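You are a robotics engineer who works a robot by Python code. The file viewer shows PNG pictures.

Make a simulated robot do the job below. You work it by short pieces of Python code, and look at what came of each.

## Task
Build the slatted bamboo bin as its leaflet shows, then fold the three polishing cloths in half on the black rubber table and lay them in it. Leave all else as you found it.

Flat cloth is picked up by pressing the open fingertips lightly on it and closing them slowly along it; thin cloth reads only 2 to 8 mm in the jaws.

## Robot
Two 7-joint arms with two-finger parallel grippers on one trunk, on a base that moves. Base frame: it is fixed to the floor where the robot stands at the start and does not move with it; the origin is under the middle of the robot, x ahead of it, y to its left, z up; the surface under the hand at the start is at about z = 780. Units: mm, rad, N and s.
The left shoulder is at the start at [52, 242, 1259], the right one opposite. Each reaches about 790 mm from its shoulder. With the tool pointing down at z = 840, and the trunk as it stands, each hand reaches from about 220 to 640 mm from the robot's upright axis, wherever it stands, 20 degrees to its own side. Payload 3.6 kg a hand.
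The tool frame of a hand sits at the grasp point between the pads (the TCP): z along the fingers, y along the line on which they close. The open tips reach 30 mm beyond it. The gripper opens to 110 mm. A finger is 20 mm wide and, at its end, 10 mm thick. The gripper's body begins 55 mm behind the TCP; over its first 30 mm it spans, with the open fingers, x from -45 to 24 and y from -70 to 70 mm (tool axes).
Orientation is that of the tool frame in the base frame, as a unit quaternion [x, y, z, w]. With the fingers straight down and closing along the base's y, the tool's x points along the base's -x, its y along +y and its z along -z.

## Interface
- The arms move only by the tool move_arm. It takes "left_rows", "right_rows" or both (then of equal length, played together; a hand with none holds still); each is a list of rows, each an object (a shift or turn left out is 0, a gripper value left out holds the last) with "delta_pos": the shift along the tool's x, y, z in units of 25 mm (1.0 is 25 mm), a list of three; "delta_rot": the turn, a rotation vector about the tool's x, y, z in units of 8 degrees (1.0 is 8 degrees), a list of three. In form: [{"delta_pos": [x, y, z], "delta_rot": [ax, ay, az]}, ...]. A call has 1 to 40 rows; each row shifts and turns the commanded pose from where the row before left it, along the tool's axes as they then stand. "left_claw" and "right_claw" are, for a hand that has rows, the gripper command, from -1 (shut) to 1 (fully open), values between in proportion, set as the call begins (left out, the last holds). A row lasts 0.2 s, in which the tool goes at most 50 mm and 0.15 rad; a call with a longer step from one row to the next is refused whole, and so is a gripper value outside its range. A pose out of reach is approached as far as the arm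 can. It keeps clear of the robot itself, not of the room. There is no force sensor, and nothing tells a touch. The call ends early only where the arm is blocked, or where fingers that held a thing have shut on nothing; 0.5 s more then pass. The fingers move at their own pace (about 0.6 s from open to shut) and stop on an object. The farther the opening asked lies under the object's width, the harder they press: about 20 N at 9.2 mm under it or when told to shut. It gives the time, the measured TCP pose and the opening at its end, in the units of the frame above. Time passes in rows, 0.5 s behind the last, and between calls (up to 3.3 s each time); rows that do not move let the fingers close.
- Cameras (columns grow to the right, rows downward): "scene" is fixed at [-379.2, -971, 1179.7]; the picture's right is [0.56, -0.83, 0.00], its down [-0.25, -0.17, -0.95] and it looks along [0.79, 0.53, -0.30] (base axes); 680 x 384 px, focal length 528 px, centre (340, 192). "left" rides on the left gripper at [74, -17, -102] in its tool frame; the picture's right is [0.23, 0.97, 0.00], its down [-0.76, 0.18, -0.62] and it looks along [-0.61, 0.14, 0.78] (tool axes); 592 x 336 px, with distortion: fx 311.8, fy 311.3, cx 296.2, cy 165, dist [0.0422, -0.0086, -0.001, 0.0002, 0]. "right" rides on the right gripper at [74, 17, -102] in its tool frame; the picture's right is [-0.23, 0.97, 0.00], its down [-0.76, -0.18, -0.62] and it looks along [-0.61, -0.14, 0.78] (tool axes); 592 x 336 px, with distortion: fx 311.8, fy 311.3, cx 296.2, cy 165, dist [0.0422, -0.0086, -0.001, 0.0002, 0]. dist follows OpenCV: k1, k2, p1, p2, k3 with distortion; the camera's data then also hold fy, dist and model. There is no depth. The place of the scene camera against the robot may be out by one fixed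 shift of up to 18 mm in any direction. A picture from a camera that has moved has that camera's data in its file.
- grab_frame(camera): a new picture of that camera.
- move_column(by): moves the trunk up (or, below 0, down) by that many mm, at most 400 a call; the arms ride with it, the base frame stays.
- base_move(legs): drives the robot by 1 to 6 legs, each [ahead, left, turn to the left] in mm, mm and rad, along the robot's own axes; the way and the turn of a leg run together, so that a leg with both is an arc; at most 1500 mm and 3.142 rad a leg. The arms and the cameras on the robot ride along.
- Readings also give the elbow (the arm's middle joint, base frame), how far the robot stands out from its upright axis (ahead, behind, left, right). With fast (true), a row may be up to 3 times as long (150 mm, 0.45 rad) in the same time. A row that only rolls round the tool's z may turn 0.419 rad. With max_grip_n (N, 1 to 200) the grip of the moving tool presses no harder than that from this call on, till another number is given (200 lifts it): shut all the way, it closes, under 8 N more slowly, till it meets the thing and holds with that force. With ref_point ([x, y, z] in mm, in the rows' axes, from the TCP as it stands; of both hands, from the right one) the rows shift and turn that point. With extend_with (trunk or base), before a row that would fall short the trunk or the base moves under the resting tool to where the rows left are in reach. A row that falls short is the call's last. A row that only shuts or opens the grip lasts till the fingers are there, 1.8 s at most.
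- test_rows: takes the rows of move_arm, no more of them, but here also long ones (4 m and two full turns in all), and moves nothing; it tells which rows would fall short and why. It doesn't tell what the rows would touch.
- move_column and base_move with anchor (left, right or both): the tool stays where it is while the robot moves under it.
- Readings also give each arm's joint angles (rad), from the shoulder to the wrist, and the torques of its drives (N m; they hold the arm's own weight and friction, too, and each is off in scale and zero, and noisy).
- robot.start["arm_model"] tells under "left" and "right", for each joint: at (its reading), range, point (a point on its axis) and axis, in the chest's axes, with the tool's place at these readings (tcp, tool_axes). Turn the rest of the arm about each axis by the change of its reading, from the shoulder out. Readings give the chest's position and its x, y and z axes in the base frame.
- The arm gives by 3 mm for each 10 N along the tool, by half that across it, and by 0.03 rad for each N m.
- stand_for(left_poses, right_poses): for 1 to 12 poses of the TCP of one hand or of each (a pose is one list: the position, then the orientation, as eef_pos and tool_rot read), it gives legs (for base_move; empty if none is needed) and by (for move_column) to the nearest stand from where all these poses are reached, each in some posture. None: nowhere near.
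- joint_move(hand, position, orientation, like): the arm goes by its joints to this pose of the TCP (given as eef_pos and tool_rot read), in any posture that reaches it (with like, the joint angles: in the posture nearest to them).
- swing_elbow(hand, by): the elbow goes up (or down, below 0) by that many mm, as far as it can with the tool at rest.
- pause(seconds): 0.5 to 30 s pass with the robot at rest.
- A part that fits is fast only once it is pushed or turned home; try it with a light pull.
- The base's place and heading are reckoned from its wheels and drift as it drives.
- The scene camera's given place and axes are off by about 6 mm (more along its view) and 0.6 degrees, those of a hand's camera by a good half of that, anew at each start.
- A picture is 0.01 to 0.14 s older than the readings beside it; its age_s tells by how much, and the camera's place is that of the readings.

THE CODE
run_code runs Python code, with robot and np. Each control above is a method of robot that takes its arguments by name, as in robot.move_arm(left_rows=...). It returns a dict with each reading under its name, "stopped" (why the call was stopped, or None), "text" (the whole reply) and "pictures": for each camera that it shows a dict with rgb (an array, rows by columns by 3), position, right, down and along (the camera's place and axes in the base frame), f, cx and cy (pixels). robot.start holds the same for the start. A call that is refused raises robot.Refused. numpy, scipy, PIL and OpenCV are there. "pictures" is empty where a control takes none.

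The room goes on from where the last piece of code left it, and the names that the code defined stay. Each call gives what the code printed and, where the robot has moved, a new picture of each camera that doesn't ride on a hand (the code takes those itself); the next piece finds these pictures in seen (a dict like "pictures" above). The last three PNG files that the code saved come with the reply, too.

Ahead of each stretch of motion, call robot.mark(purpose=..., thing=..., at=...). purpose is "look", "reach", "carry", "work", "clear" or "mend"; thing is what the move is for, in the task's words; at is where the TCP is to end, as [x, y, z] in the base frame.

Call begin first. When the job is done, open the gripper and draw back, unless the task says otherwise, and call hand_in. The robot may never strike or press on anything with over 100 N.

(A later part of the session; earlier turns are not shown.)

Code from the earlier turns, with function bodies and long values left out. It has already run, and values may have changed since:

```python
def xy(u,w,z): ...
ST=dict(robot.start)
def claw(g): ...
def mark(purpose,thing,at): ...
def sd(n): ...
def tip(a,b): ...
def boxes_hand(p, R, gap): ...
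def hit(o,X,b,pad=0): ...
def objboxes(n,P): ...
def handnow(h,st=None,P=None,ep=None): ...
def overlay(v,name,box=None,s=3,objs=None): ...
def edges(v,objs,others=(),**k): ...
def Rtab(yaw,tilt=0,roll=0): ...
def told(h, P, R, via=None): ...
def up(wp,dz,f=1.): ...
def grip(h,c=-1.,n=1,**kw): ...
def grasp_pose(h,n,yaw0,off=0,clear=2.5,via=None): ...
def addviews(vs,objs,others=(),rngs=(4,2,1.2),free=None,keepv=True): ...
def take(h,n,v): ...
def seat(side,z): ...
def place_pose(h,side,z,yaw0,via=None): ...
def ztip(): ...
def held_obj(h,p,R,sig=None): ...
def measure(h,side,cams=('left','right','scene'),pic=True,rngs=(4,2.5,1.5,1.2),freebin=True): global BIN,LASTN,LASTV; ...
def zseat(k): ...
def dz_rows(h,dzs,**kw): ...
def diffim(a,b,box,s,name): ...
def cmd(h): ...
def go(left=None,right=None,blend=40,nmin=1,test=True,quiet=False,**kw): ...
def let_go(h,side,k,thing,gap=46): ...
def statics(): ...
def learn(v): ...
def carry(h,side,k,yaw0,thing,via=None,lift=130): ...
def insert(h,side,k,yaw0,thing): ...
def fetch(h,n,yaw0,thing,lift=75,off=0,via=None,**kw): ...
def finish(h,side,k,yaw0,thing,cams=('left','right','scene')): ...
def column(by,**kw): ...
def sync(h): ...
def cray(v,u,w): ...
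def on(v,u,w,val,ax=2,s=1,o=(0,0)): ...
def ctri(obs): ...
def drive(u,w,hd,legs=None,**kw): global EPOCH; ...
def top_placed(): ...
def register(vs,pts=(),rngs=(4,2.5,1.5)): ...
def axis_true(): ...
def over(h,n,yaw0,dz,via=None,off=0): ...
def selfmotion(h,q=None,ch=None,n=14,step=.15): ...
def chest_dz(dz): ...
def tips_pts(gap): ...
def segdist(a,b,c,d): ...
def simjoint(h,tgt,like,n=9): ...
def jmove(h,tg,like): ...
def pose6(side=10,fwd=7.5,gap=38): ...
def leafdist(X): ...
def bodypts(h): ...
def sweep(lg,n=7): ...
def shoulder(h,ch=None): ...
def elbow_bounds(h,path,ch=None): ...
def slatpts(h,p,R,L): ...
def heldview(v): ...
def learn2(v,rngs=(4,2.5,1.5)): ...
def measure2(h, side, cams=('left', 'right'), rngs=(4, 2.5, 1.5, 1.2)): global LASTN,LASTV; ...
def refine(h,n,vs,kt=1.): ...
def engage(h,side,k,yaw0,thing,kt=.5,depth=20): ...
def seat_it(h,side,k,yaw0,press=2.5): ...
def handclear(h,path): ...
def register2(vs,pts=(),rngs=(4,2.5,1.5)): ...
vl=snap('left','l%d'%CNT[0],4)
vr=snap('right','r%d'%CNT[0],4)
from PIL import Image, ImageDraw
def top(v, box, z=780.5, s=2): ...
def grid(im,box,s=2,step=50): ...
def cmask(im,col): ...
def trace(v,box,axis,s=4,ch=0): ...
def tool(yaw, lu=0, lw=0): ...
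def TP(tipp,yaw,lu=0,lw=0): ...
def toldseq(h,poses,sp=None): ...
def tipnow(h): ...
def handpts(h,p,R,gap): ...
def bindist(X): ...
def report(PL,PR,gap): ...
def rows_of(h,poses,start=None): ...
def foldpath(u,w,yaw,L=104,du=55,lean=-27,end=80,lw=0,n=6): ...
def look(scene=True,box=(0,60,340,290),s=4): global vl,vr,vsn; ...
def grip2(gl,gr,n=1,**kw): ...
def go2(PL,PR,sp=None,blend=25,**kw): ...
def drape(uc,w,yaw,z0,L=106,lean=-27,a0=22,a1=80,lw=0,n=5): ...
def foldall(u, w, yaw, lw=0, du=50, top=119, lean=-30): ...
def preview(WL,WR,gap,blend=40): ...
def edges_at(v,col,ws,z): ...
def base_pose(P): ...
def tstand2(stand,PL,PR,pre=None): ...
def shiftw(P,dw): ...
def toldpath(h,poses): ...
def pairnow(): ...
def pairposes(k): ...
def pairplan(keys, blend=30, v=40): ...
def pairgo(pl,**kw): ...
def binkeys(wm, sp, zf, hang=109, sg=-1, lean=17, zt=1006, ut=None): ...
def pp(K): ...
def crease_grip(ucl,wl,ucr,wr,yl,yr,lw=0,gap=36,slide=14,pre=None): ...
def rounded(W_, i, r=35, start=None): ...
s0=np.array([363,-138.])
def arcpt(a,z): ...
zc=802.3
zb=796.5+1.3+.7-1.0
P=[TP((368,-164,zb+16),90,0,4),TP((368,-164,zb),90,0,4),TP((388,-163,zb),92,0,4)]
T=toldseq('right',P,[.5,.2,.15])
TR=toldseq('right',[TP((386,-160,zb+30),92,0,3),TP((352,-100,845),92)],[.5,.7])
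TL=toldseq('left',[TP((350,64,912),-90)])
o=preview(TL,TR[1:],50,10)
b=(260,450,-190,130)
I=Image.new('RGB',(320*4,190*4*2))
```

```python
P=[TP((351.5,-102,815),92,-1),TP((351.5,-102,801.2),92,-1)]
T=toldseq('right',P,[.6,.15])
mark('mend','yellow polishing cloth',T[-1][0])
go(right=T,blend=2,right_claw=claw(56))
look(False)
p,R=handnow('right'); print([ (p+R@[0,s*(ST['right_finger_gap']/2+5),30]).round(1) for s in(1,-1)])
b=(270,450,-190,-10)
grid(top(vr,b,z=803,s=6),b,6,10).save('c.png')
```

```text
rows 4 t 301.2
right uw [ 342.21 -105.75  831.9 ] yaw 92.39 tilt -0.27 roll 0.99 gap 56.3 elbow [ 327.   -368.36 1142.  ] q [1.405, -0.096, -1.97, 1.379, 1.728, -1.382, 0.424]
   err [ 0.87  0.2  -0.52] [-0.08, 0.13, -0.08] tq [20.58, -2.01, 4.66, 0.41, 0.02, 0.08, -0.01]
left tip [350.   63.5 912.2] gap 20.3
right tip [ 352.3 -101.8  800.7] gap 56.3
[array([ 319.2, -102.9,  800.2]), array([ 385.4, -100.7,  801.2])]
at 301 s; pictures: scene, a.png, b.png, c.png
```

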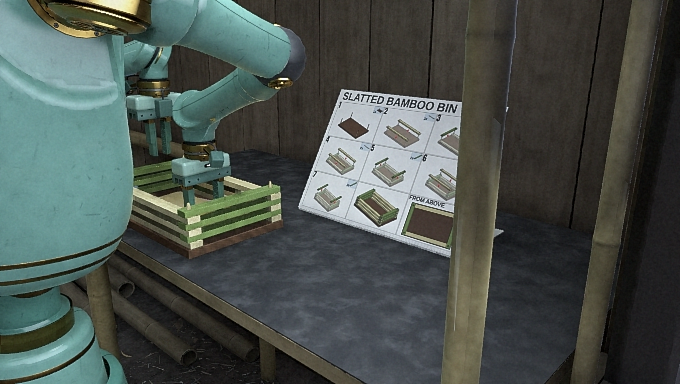

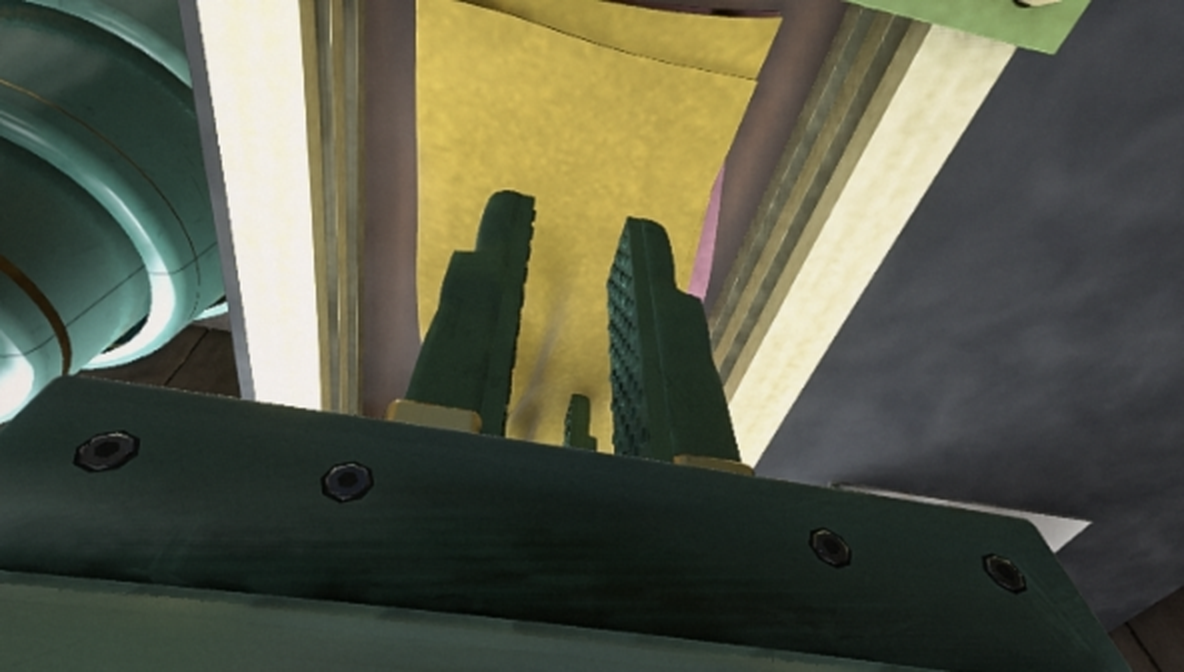

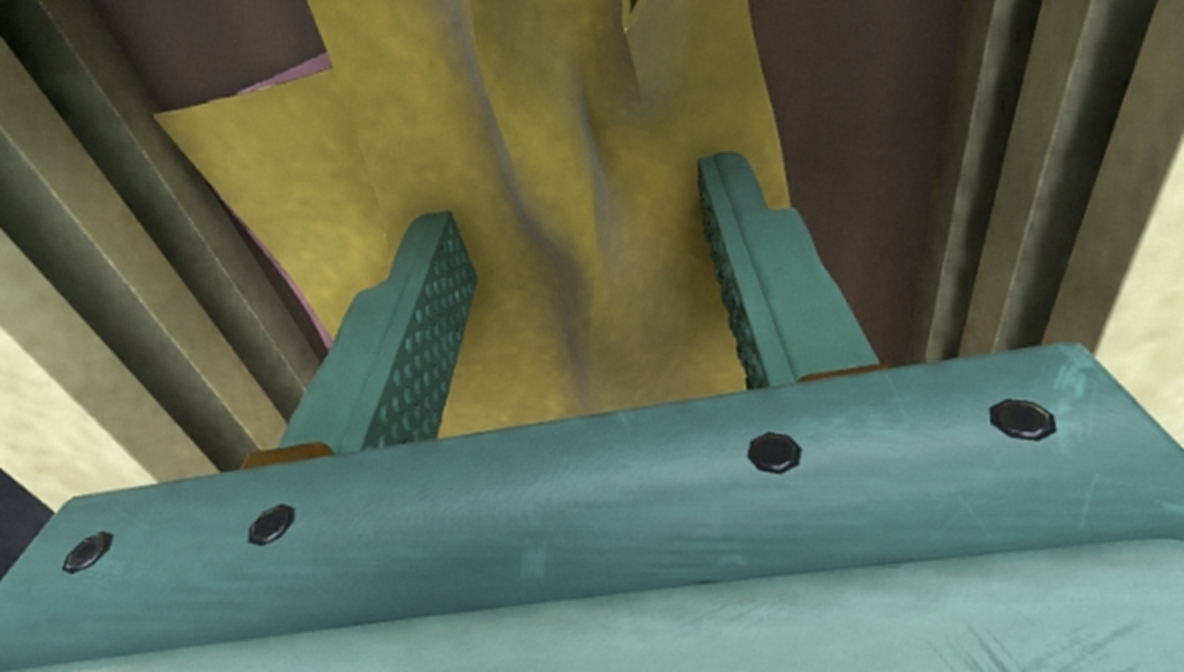

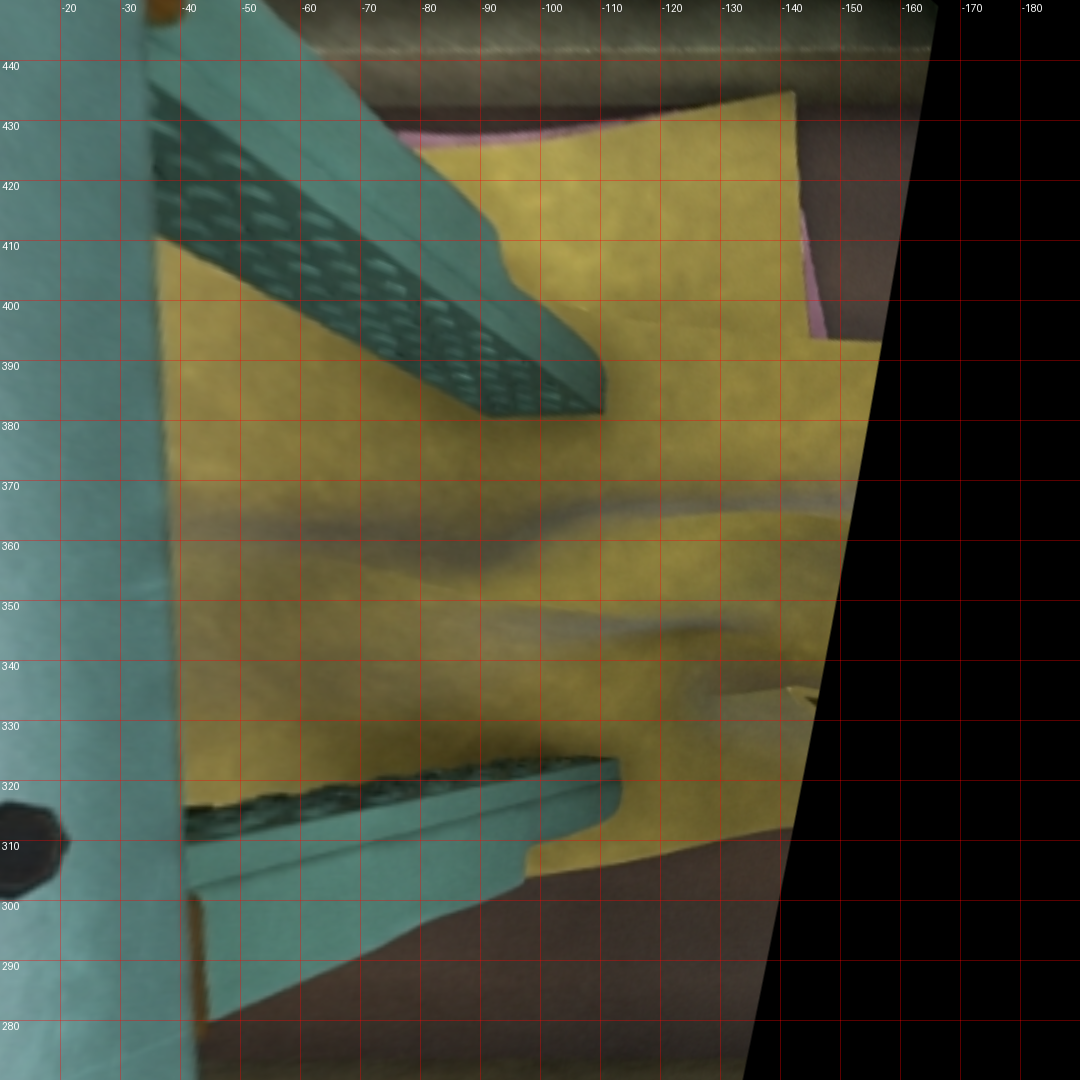

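```python
grip('right',claw(70))
look(False)
grid(top(vr,b,z=803,s=6),b,6,10).save('c.png')
```

```text
gap 70.3 None
left tip [350.   63.4 912.2] gap 20.3
right tip [ 352.7 -101.8  800.7] gap 70.3
at 307 s; pictures: scene, a.png, b.png, c.png
```

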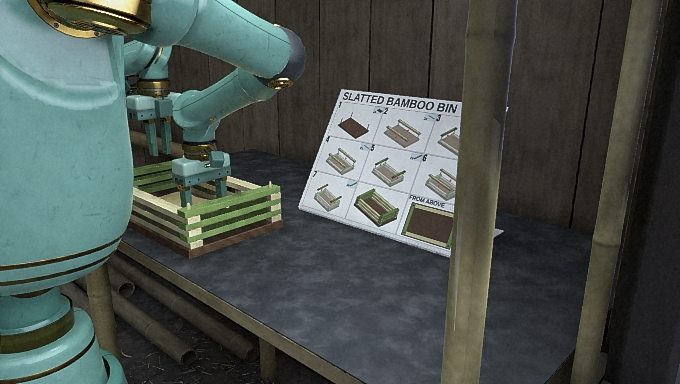

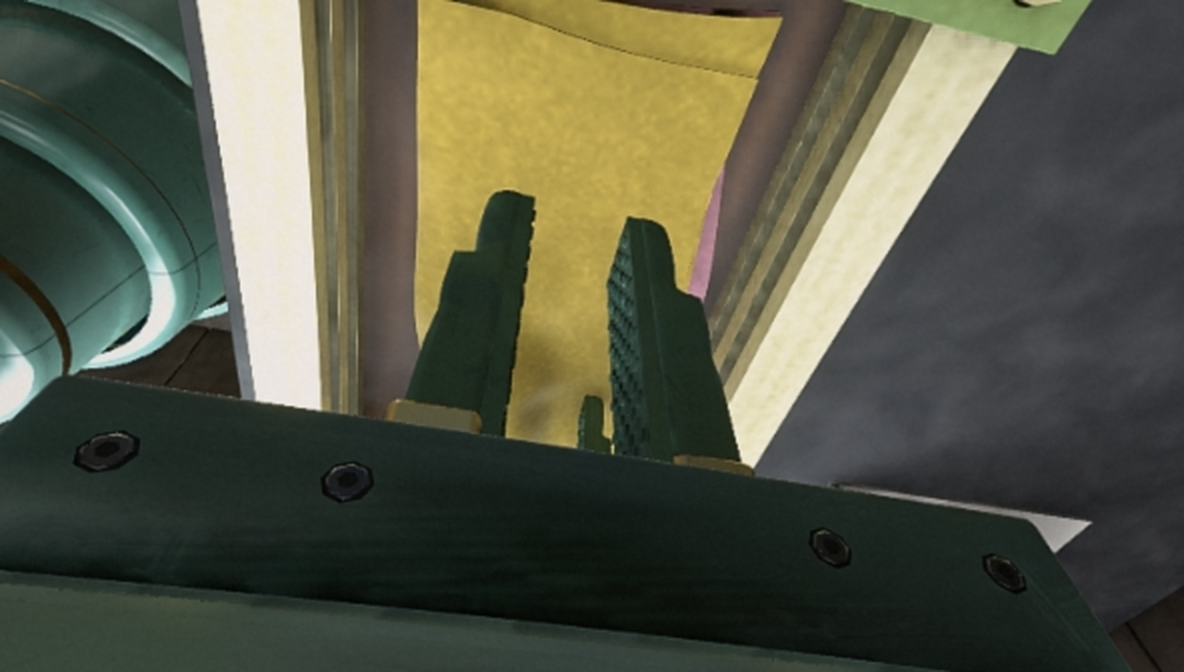

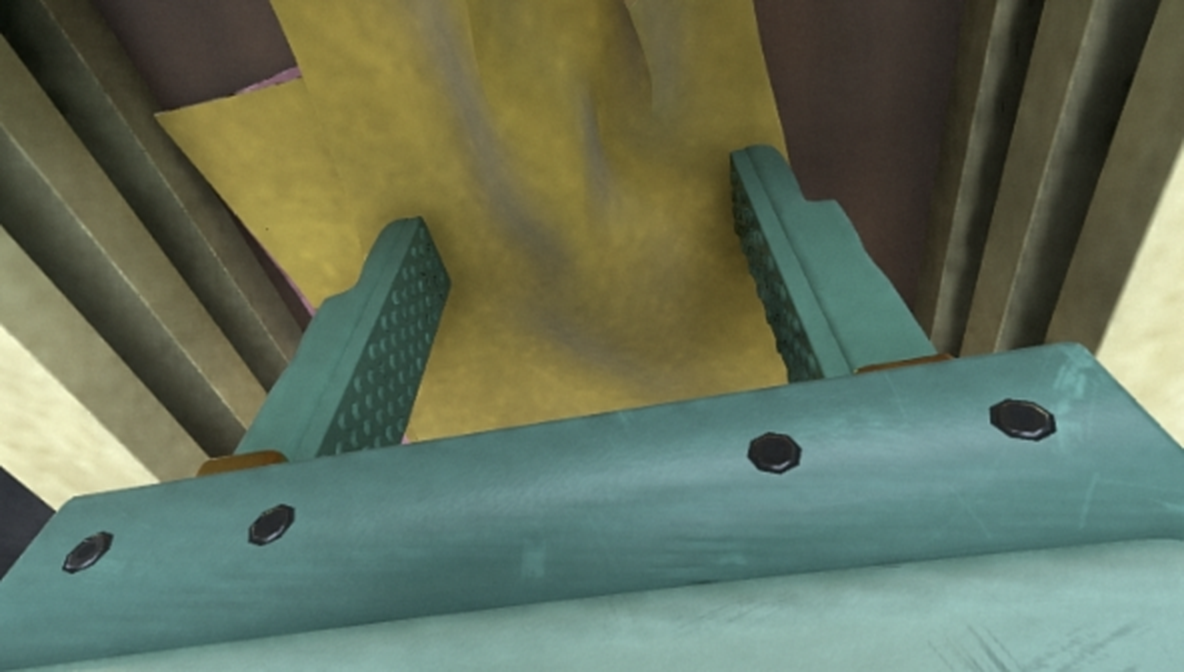

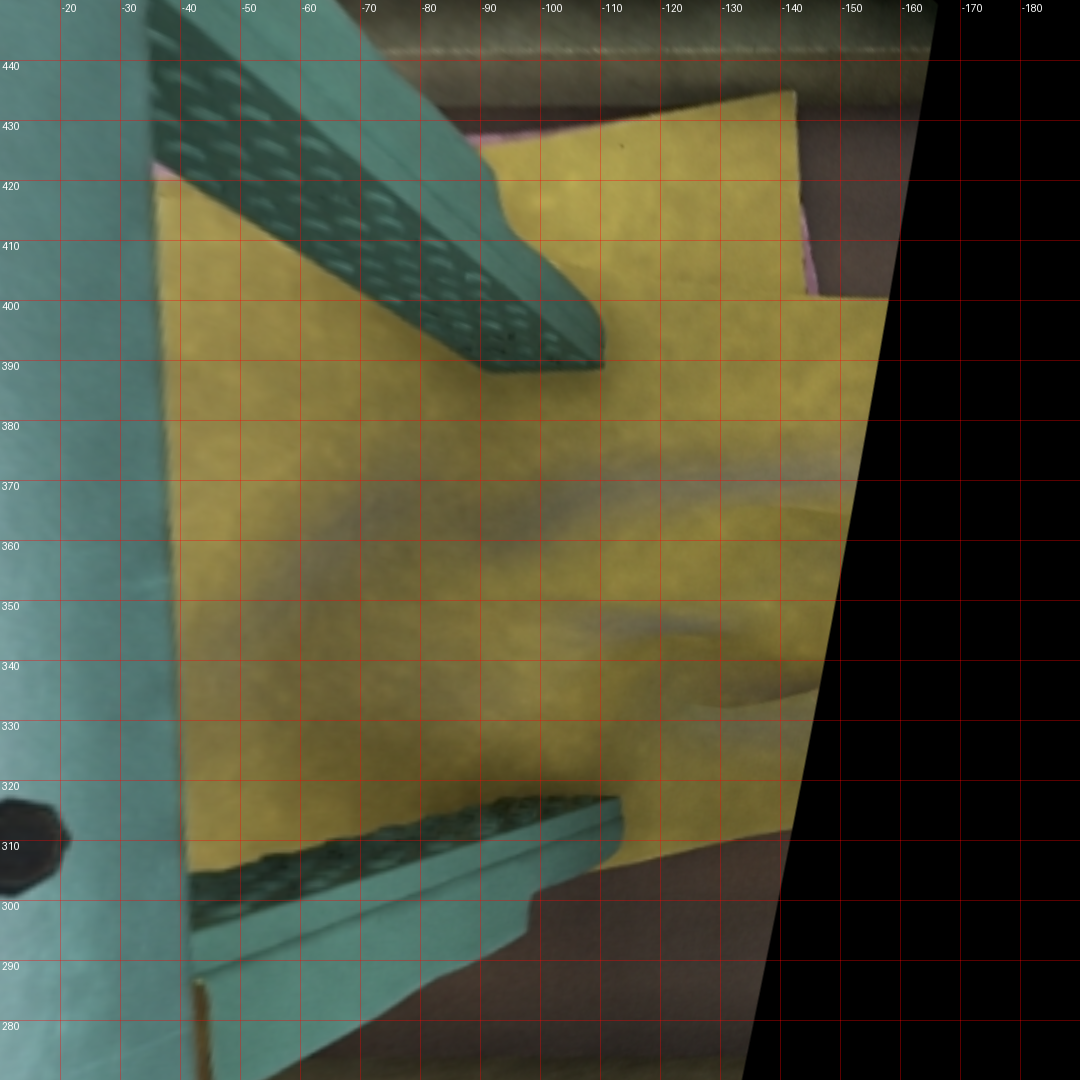

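```python
T=toldseq('right',[TP((351.8,-102,800.6),92,-2.1)],[.2])
go(right=T,blend=2)
p,R=handnow('right'); print([ (p+R@[0,s*(ST['right_finger_gap']/2+5),30]).round(1) for s in(1,-1)])
grip('right',claw(90))
look(False)
p,R=handnow('right'); print([ (p+R@[0,s*(ST['right_finger_gap']/2+5),30]).round(1) for s in(1,-1)])
grid(top(vr,b,z=803,s=6),b,6,10).save('c.png')
```

```text
rows 1 t 307.1
right uw [ 341.68 -105.63  832.  ] yaw 92.39 tilt -0.04 roll 2.11 gap 70.3 elbow [ 327.03 -368.55 1143.  ] q [1.407, -0.094, -1.977, 1.395, 1.703, -1.374, 0.445]
   err [0.61 0.32 0.19] [0.18, 0.07, -0.08] tq [19.23, -1.65, 4.32, 0.0, -0.03, 0.05, -0.04]
[array([ 312.2, -102.9,  799.4]), array([ 392.4, -100.2,  802.2])]
gap 89.9 None
left tip [350.3  63.4 912.2] gap 20.3
right tip [ 353.  -101.5  801.2] gap 89.9
[array([ 303.1, -103.2,  799.3]), array([402.9, -99.8, 803.1])]
at 308 s; pictures: scene, a.png, b.png, c.png
```

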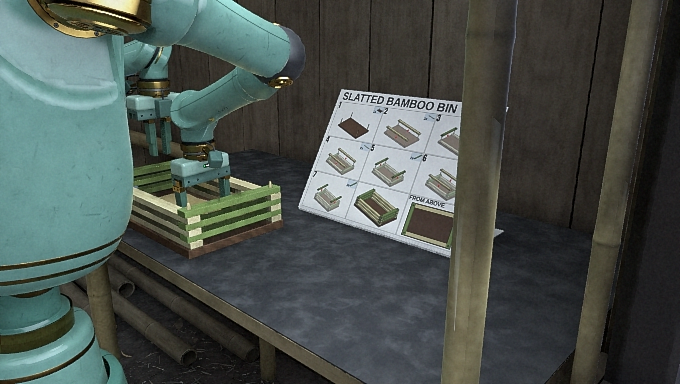

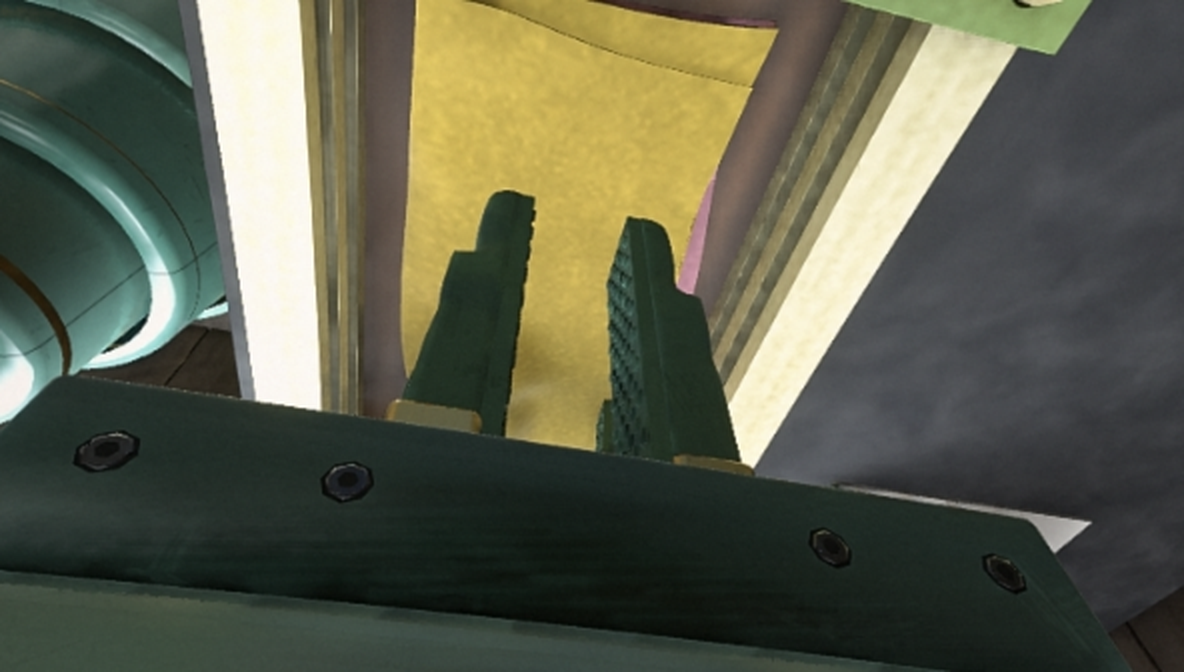

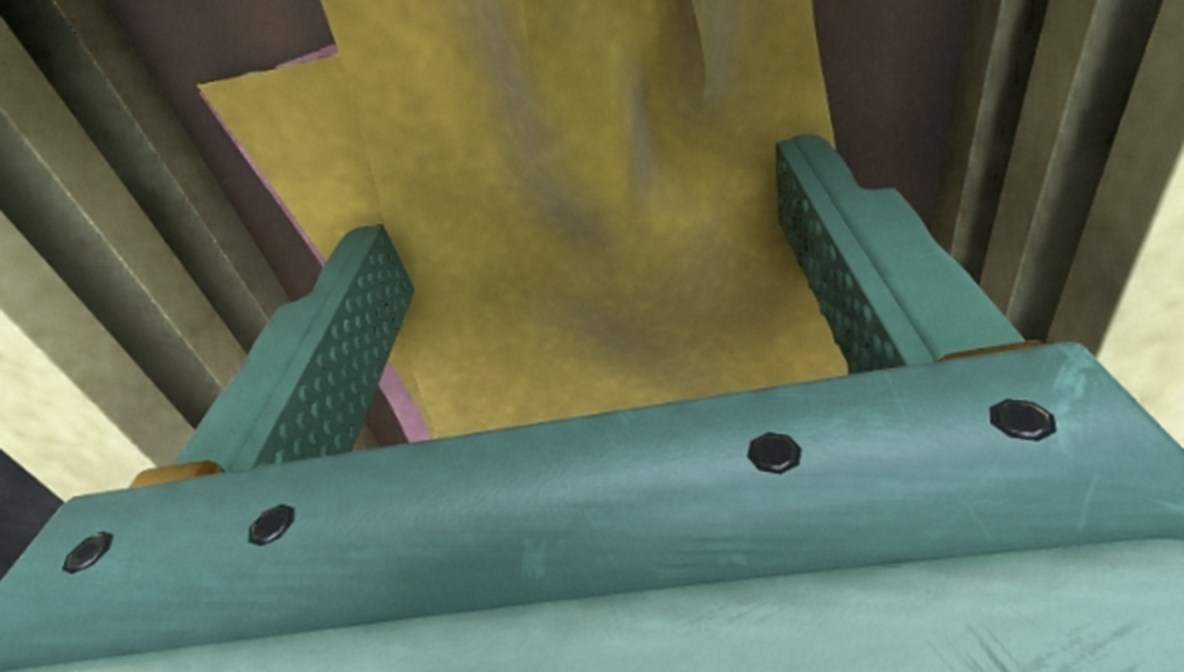

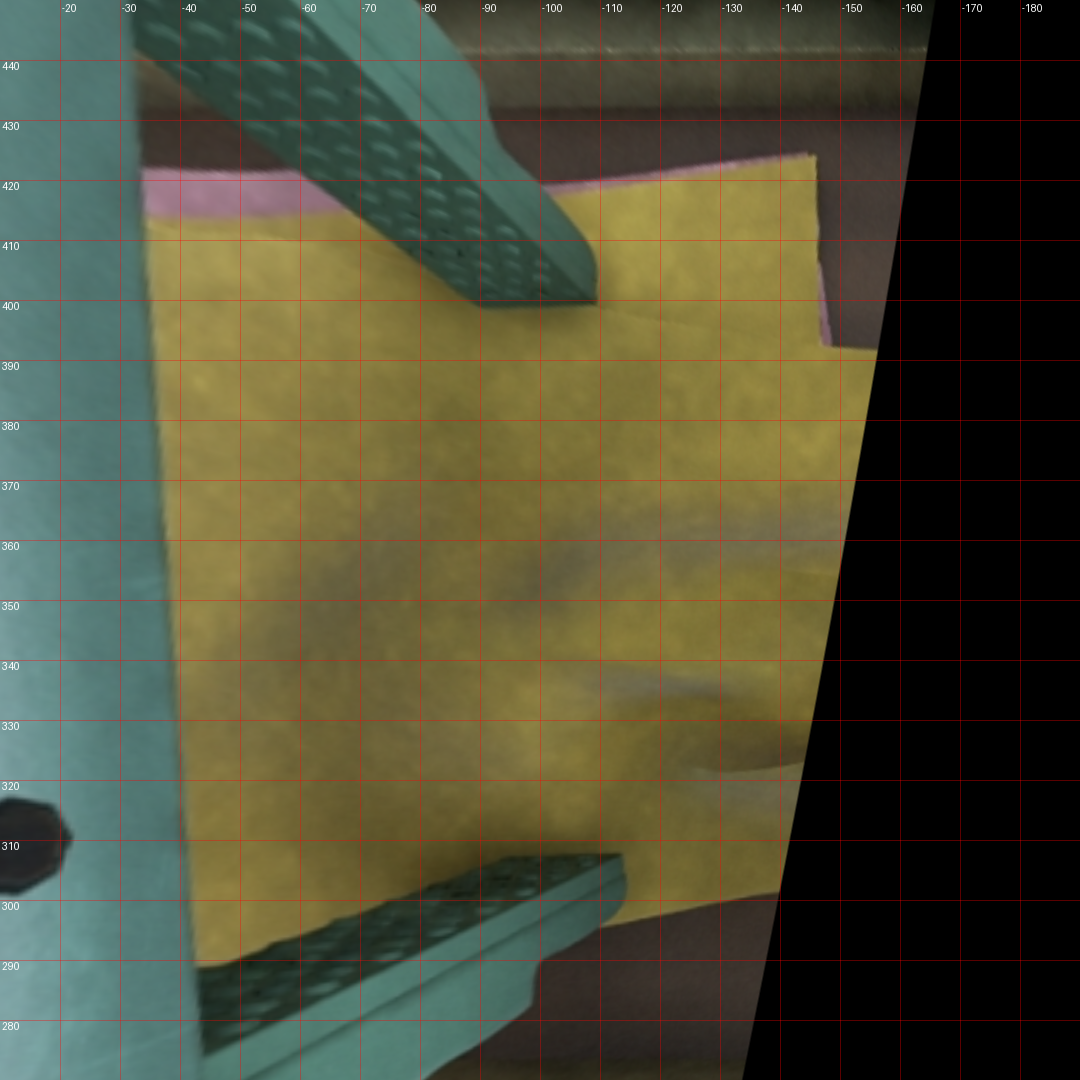

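```python
mark('mend','yellow polishing cloth',xy(343,-126,830))
go(right=toldseq('right',[TP((350,-106,816),92,-1.5)],[.5]),blend=2)
go(right=toldseq('right',[TP((343,-126,815),93,-1.1),TP((343,-126,800.2),93,-1.1)],[.4,.15]),blend=3,right_claw=claw(64))
def tips2(h='right'):
    p,R=handnow(h); return [(p+R@[0,s*(ST[h+'_finger_gap']/2+5),30]).round(1).tolist() for s in(1,-1)]
print(tips2())
look(False); A0=grid(top(vr,b,z=803,s=4),b,4,10)
grip('right',claw(80)); print(tips2())
look(False); A1=grid(top(vr,b,z=803,s=4),b,4,10)
I=Image.new('RGB',(1440,720)); I.paste(A0,(0,0)); I.paste(A1,(720,0)); I.save('c.png')
```

```text
rows 2 t 308.4
right uw [ 340.3 -109.6  846.4] yaw 92.31 tilt 0.03 roll 1.87 gap 90.3 elbow [ 332.13 -374.41 1152.9 ] q [1.442, -0.073, -1.967, 1.452, 1.726, -1.395, 0.473]
   err [ 0.68  0.45 -0.71] [0.2, -0.29, -0.16] tq [20.58, -2.23, 4.83, -0.12, 0.09, -0.04, -0.04]
rows 4 t 309.7
right uw [ 333.54 -129.13  832.  ] yaw 93.52 tilt -0.42 roll 1.32 gap 63.7 elbow [ 332.7  -389.82 1144.9 ] q [1.419, -0.026, -1.99, 1.499, 1.686, -1.375, 0.463]
   err [0.59 0.93 0.69] [-0.23, -0.11, 0.05] tq [18.35, -1.44, 3.95, 0.69, 0.16, 0.17, 0.0]
[[306.8, -127.1, 800.1], [380.4, -123.1, 801.7]]
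left tip [350.3  63.4 912.3] gap 20.3
right tip [ 343.6 -125.1  800.9] gap 63.7
gap 79.8 None
[[298.2, -127.7, 799.6], [387.8, -122.8, 801.6]]
left tip [350.1  63.4 912.2] gap 20.3
right tip [ 343.  -125.3  800.6] gap 79.8
at 310 s; pictures: scene, a.png, b.png, c.png
```

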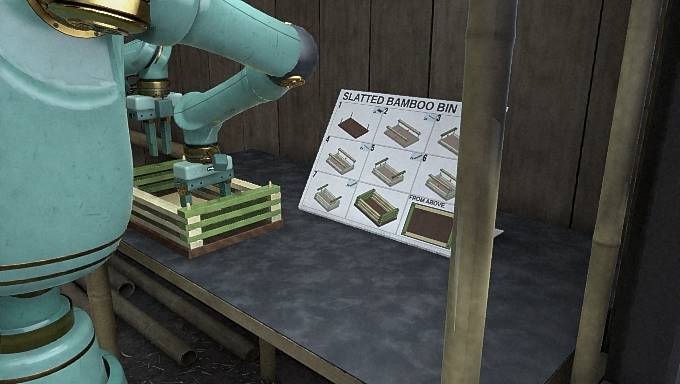

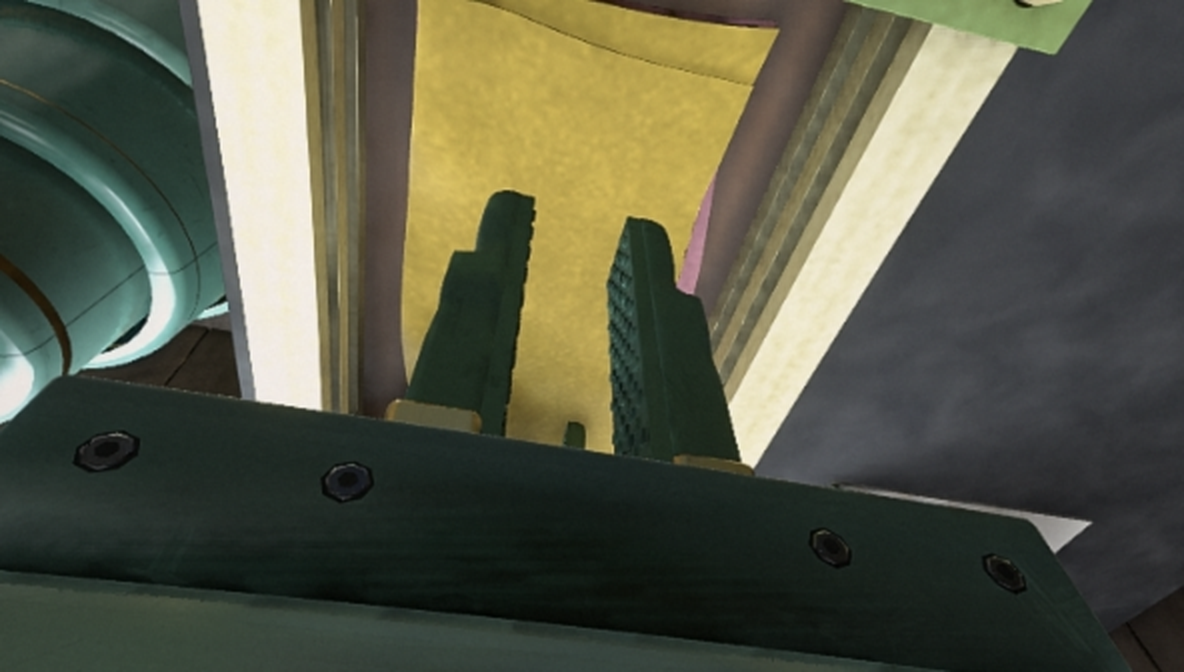

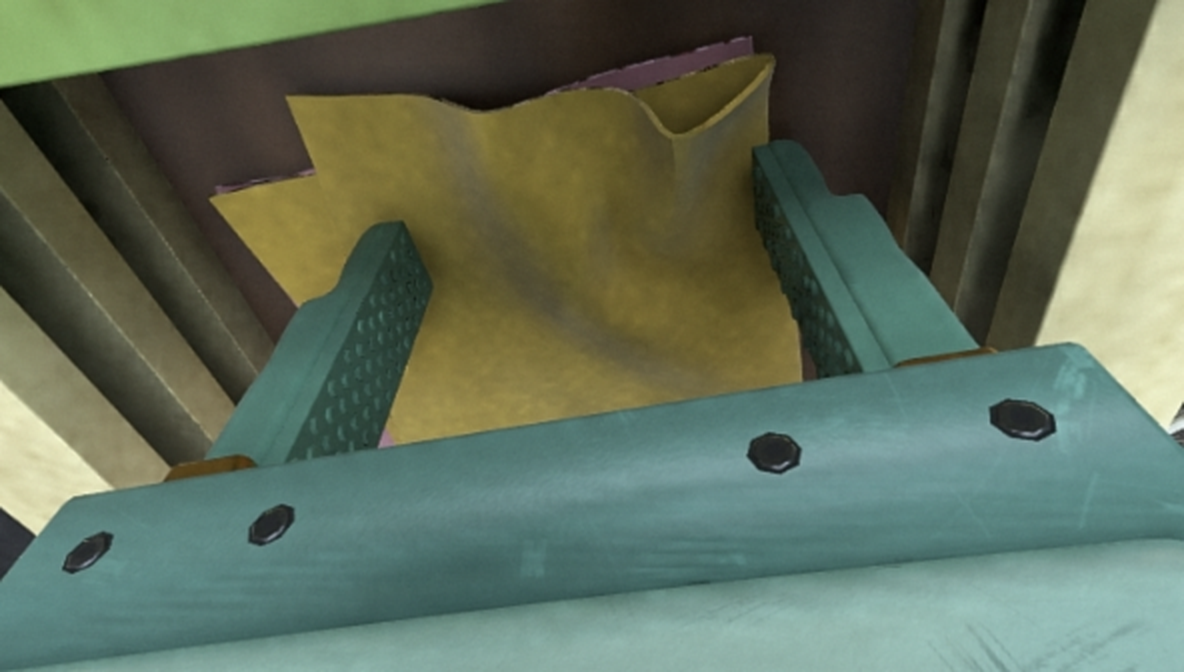

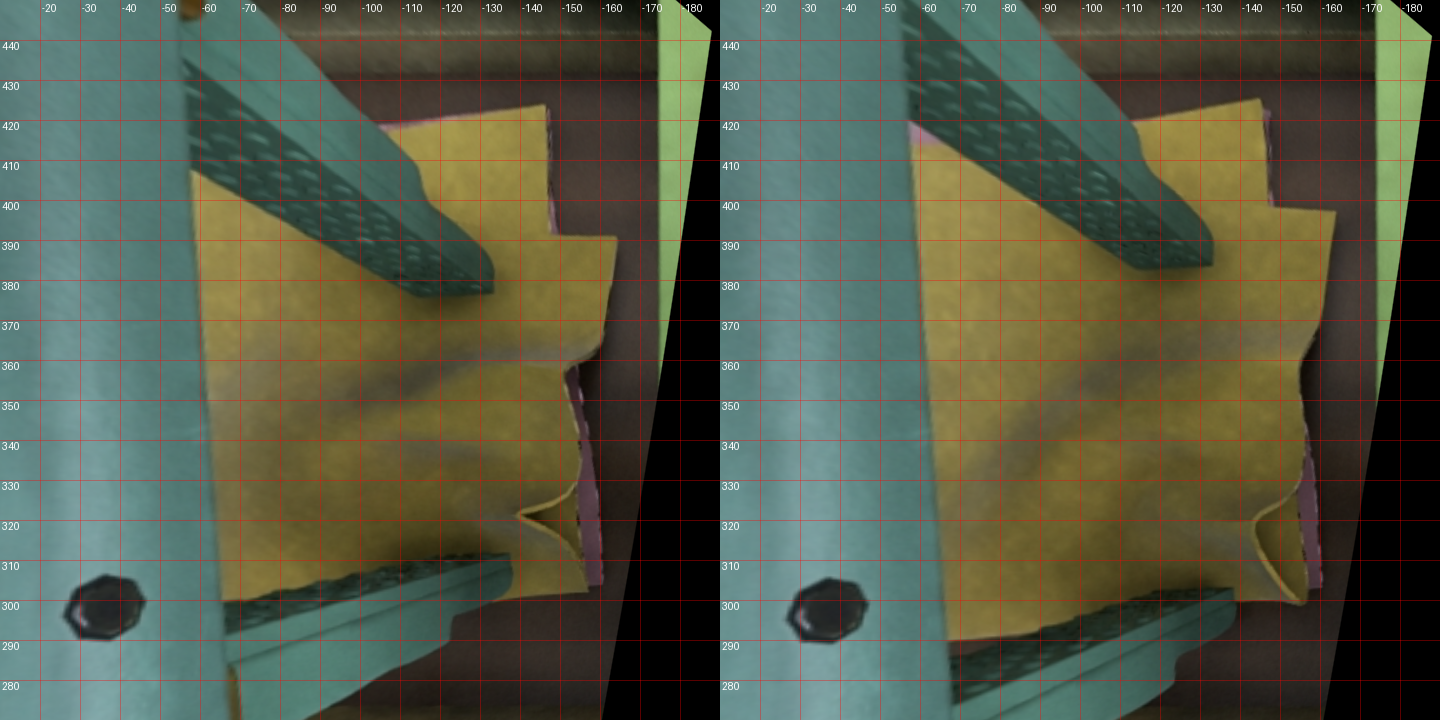

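```python
mark('mend','yellow polishing cloth',xy(385,73,832))
go(right=toldseq('right',[TP((346,-126,826),93,0)],[.5]),blend=2)
PR=[TP((380,-134,824),92,3.5),TP((380.5,-134,800.6),92,3.5)]; PL=[TP((383,52,825),-90),TP((383,52,802.6),-90)]
report(PL,PR,60)
TL=toldseq('left',PL,[1,.18]);TR=toldseq('right',PR,[.6,.18])
go(left=TL,right=TR,blend=3,right_claw=claw(60))
print(tips2('right'),tips2('left'))
look(False)
b=(270,450,-190,130)
def both(z=803):
    I=Image.new('RGB',(320*4,180*4*2))
    I.paste(grid(top(vl,b,z=z,s=4),b,4,20),(0,0)); I.paste(grid(top(vr,b,z=z,s=4),b,4,20),(0,720)); I.save('c.png')
both()
```

```text
rows 2 t 311.0
right uw [ 337.2  -129.25  856.7 ] yaw 93.61 tilt -0.24 roll 0.09 gap 79.8 elbow [ 337.61 -395.1  1161.1 ] q [1.468, -0.007, -1.957, 1.532, 1.761, -1.408, 0.452]
   err [ 0.67  0.91 -0.28] [-0.08, 0.0, 0.15] tq [20.38, -2.1, 5.1, -0.13, 0.13, -0.02, -0.09]
[383.  52. 825.] [ 380. -134.  824.] bin 7 8 leaf 152 hands 91 low 820 wmin -235
[383.  52. 803.] [ 380. -134.  801.] bin 7 6 leaf 145 hands 91 low 797 wmin -235
rows 7 t 312.8
left uw [376.43  46.99 835.6 ] yaw -89.56 tilt -0.10 roll -0.24 gap 20.6 elbow [ 136.54  208.41 1007.  ] q [0.569, 0.602, -0.737, 1.773, 1.475, -2.115, -0.176]
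right uw [ 373.5  -136.95  832.8 ] yaw 92.47 tilt -0.02 roll -3.08 gap 60.2 elbow [ 331.59 -396.08 1140.  ] q [1.391, -0.005, -1.92, 1.321, 1.819, -1.398, 0.243]
   err [ 0.   -0.63  1.12] [-0.11, 0.02, 0.24] tq [10.23, 1.43, 3.95, 3.22, -0.06, 0.12, -0.2]
   err [0.68 0.77 1.09] [-0.04, -0.34, -0.0] tq [19.85, -1.45, 3.41, -0.04, -0.01, 0.25, -0.03]
[[346.3, -134.4, 803.6], [416.4, -131.9, 799.8]] [[398.3, 51.4, 803.7], [367.7, 51.3, 803.7]]
left tip [383.   51.3 803.7] gap 20.6
right tip [ 381.3 -133.2  801.7] gap 60.2
at 313 s; pictures: scene, a.png, b.png, c.png
```

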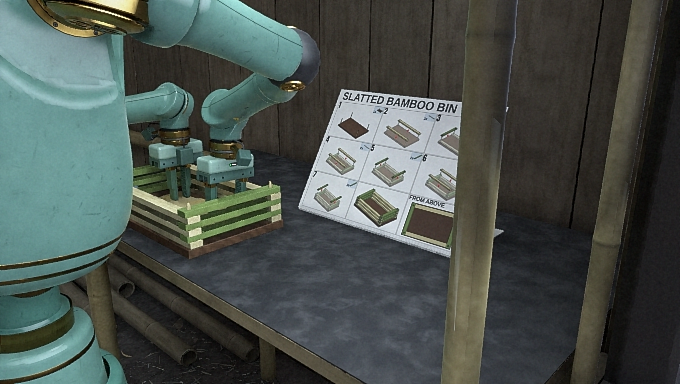

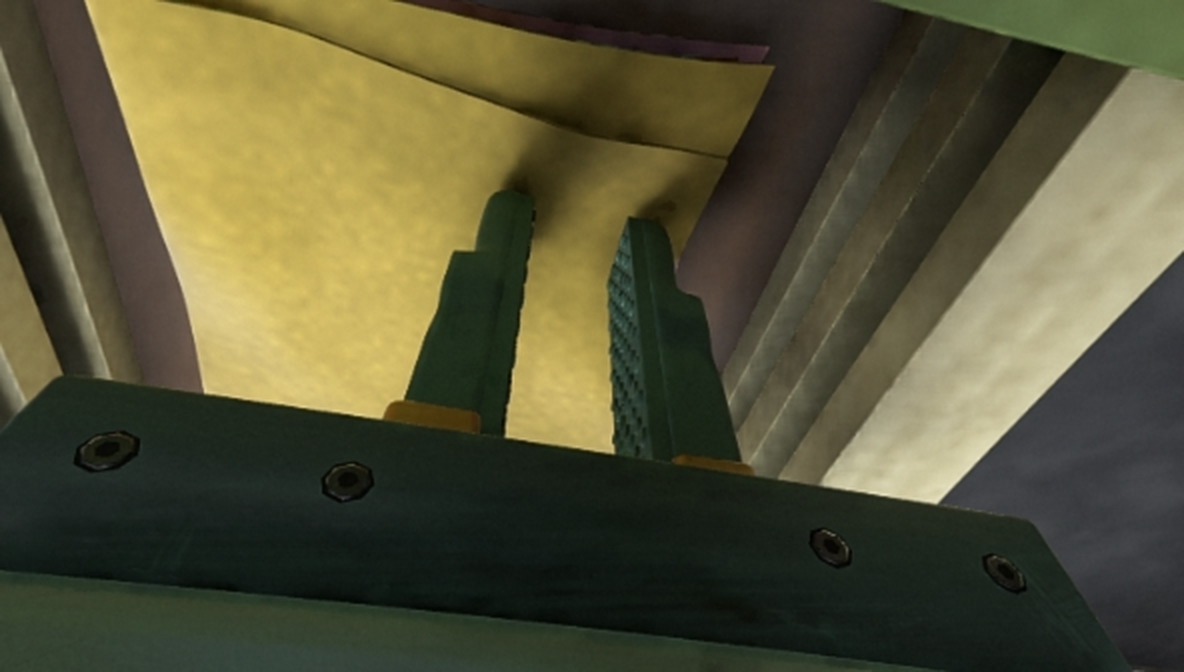

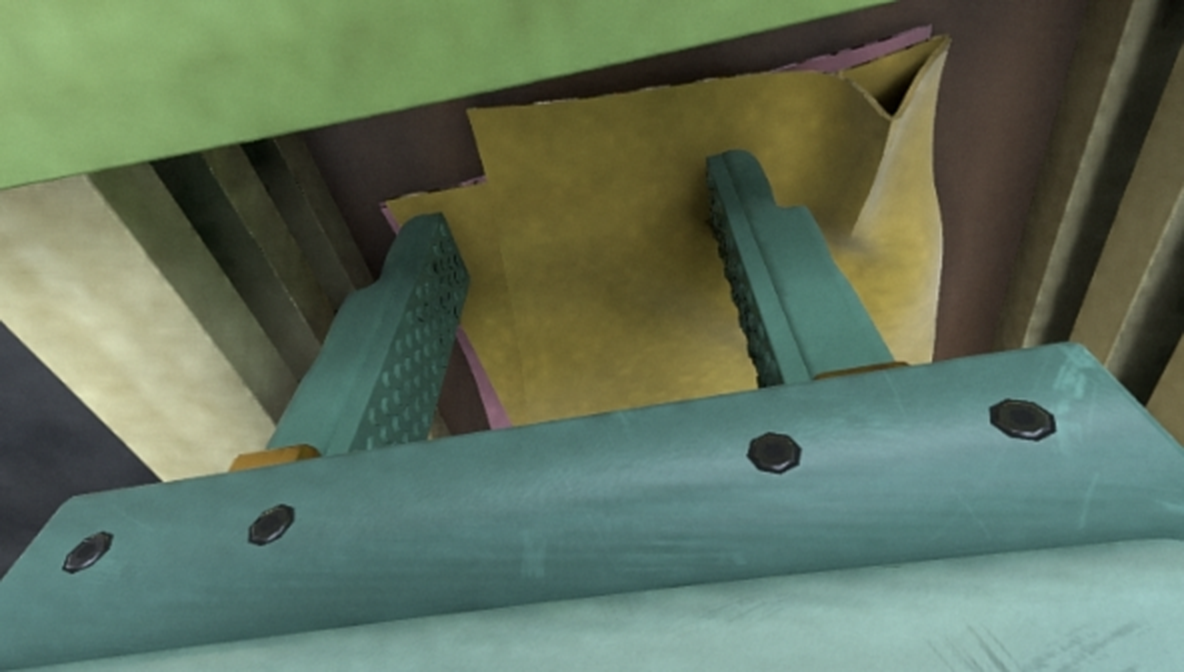

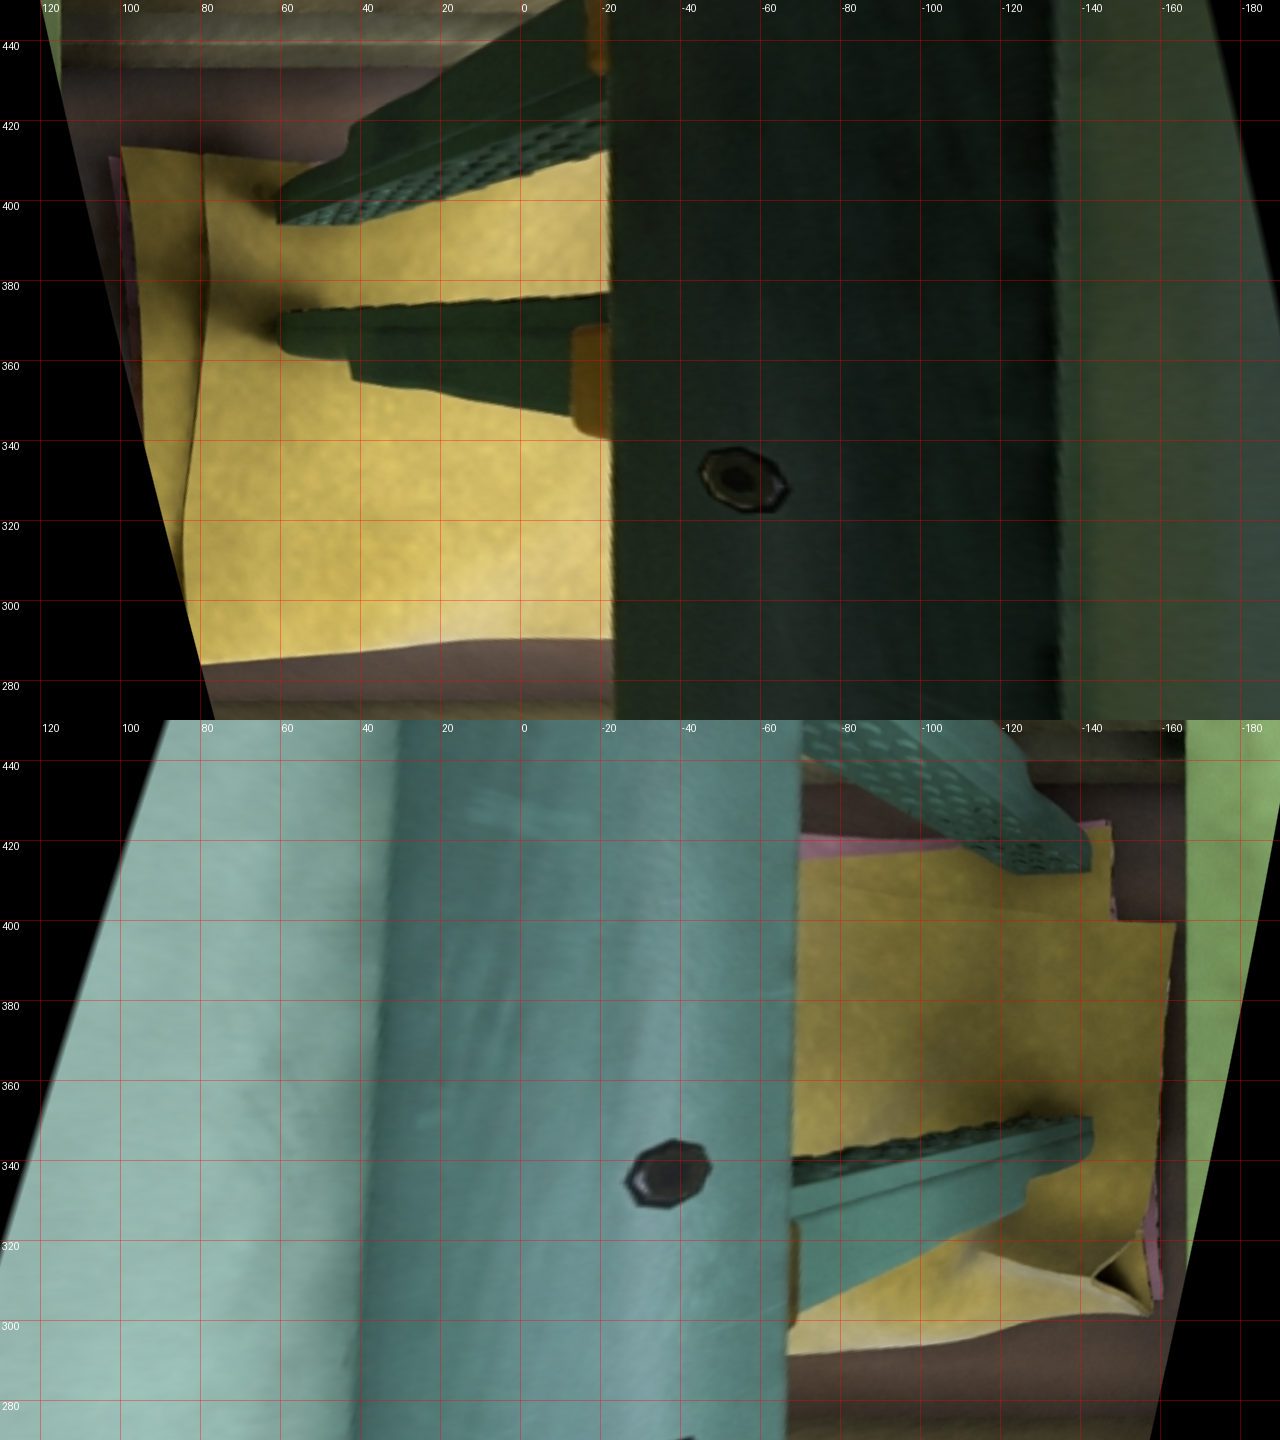

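```python
TL=toldseq('left',[TP((384,70,802.9),-85)],[.12])
go(left=TL,blend=3)
print(tips2('right'),tips2('left'))
look(False); both()
```

```text
rows 6 t 314.3
left uw [377.76  64.43 835.5 ] yaw -85.01 tilt 0.14 roll -0.49 gap 20.3 elbow [ 130.89  217.63 1010.  ] q [0.553, 0.637, -0.709, 1.772, 1.471, -2.084, -0.148]
   err [ 0.41 -1.2   0.67] [-0.36, -0.21, -0.21] tq [9.8, 3.41, 4.69, 2.78, -0.53, -0.31, -0.12]
[[346.3, -134.4, 803.7], [416.3, -132.0, 799.9]] [[399.6, 69.9, 803.7], [369.4, 67.4, 803.5]]
left tip [384.5  68.6 803.6] gap 20.3
right tip [ 381.3 -133.2  801.8] gap 60.2
at 314 s; pictures: scene, a.png, b.png, c.png
```

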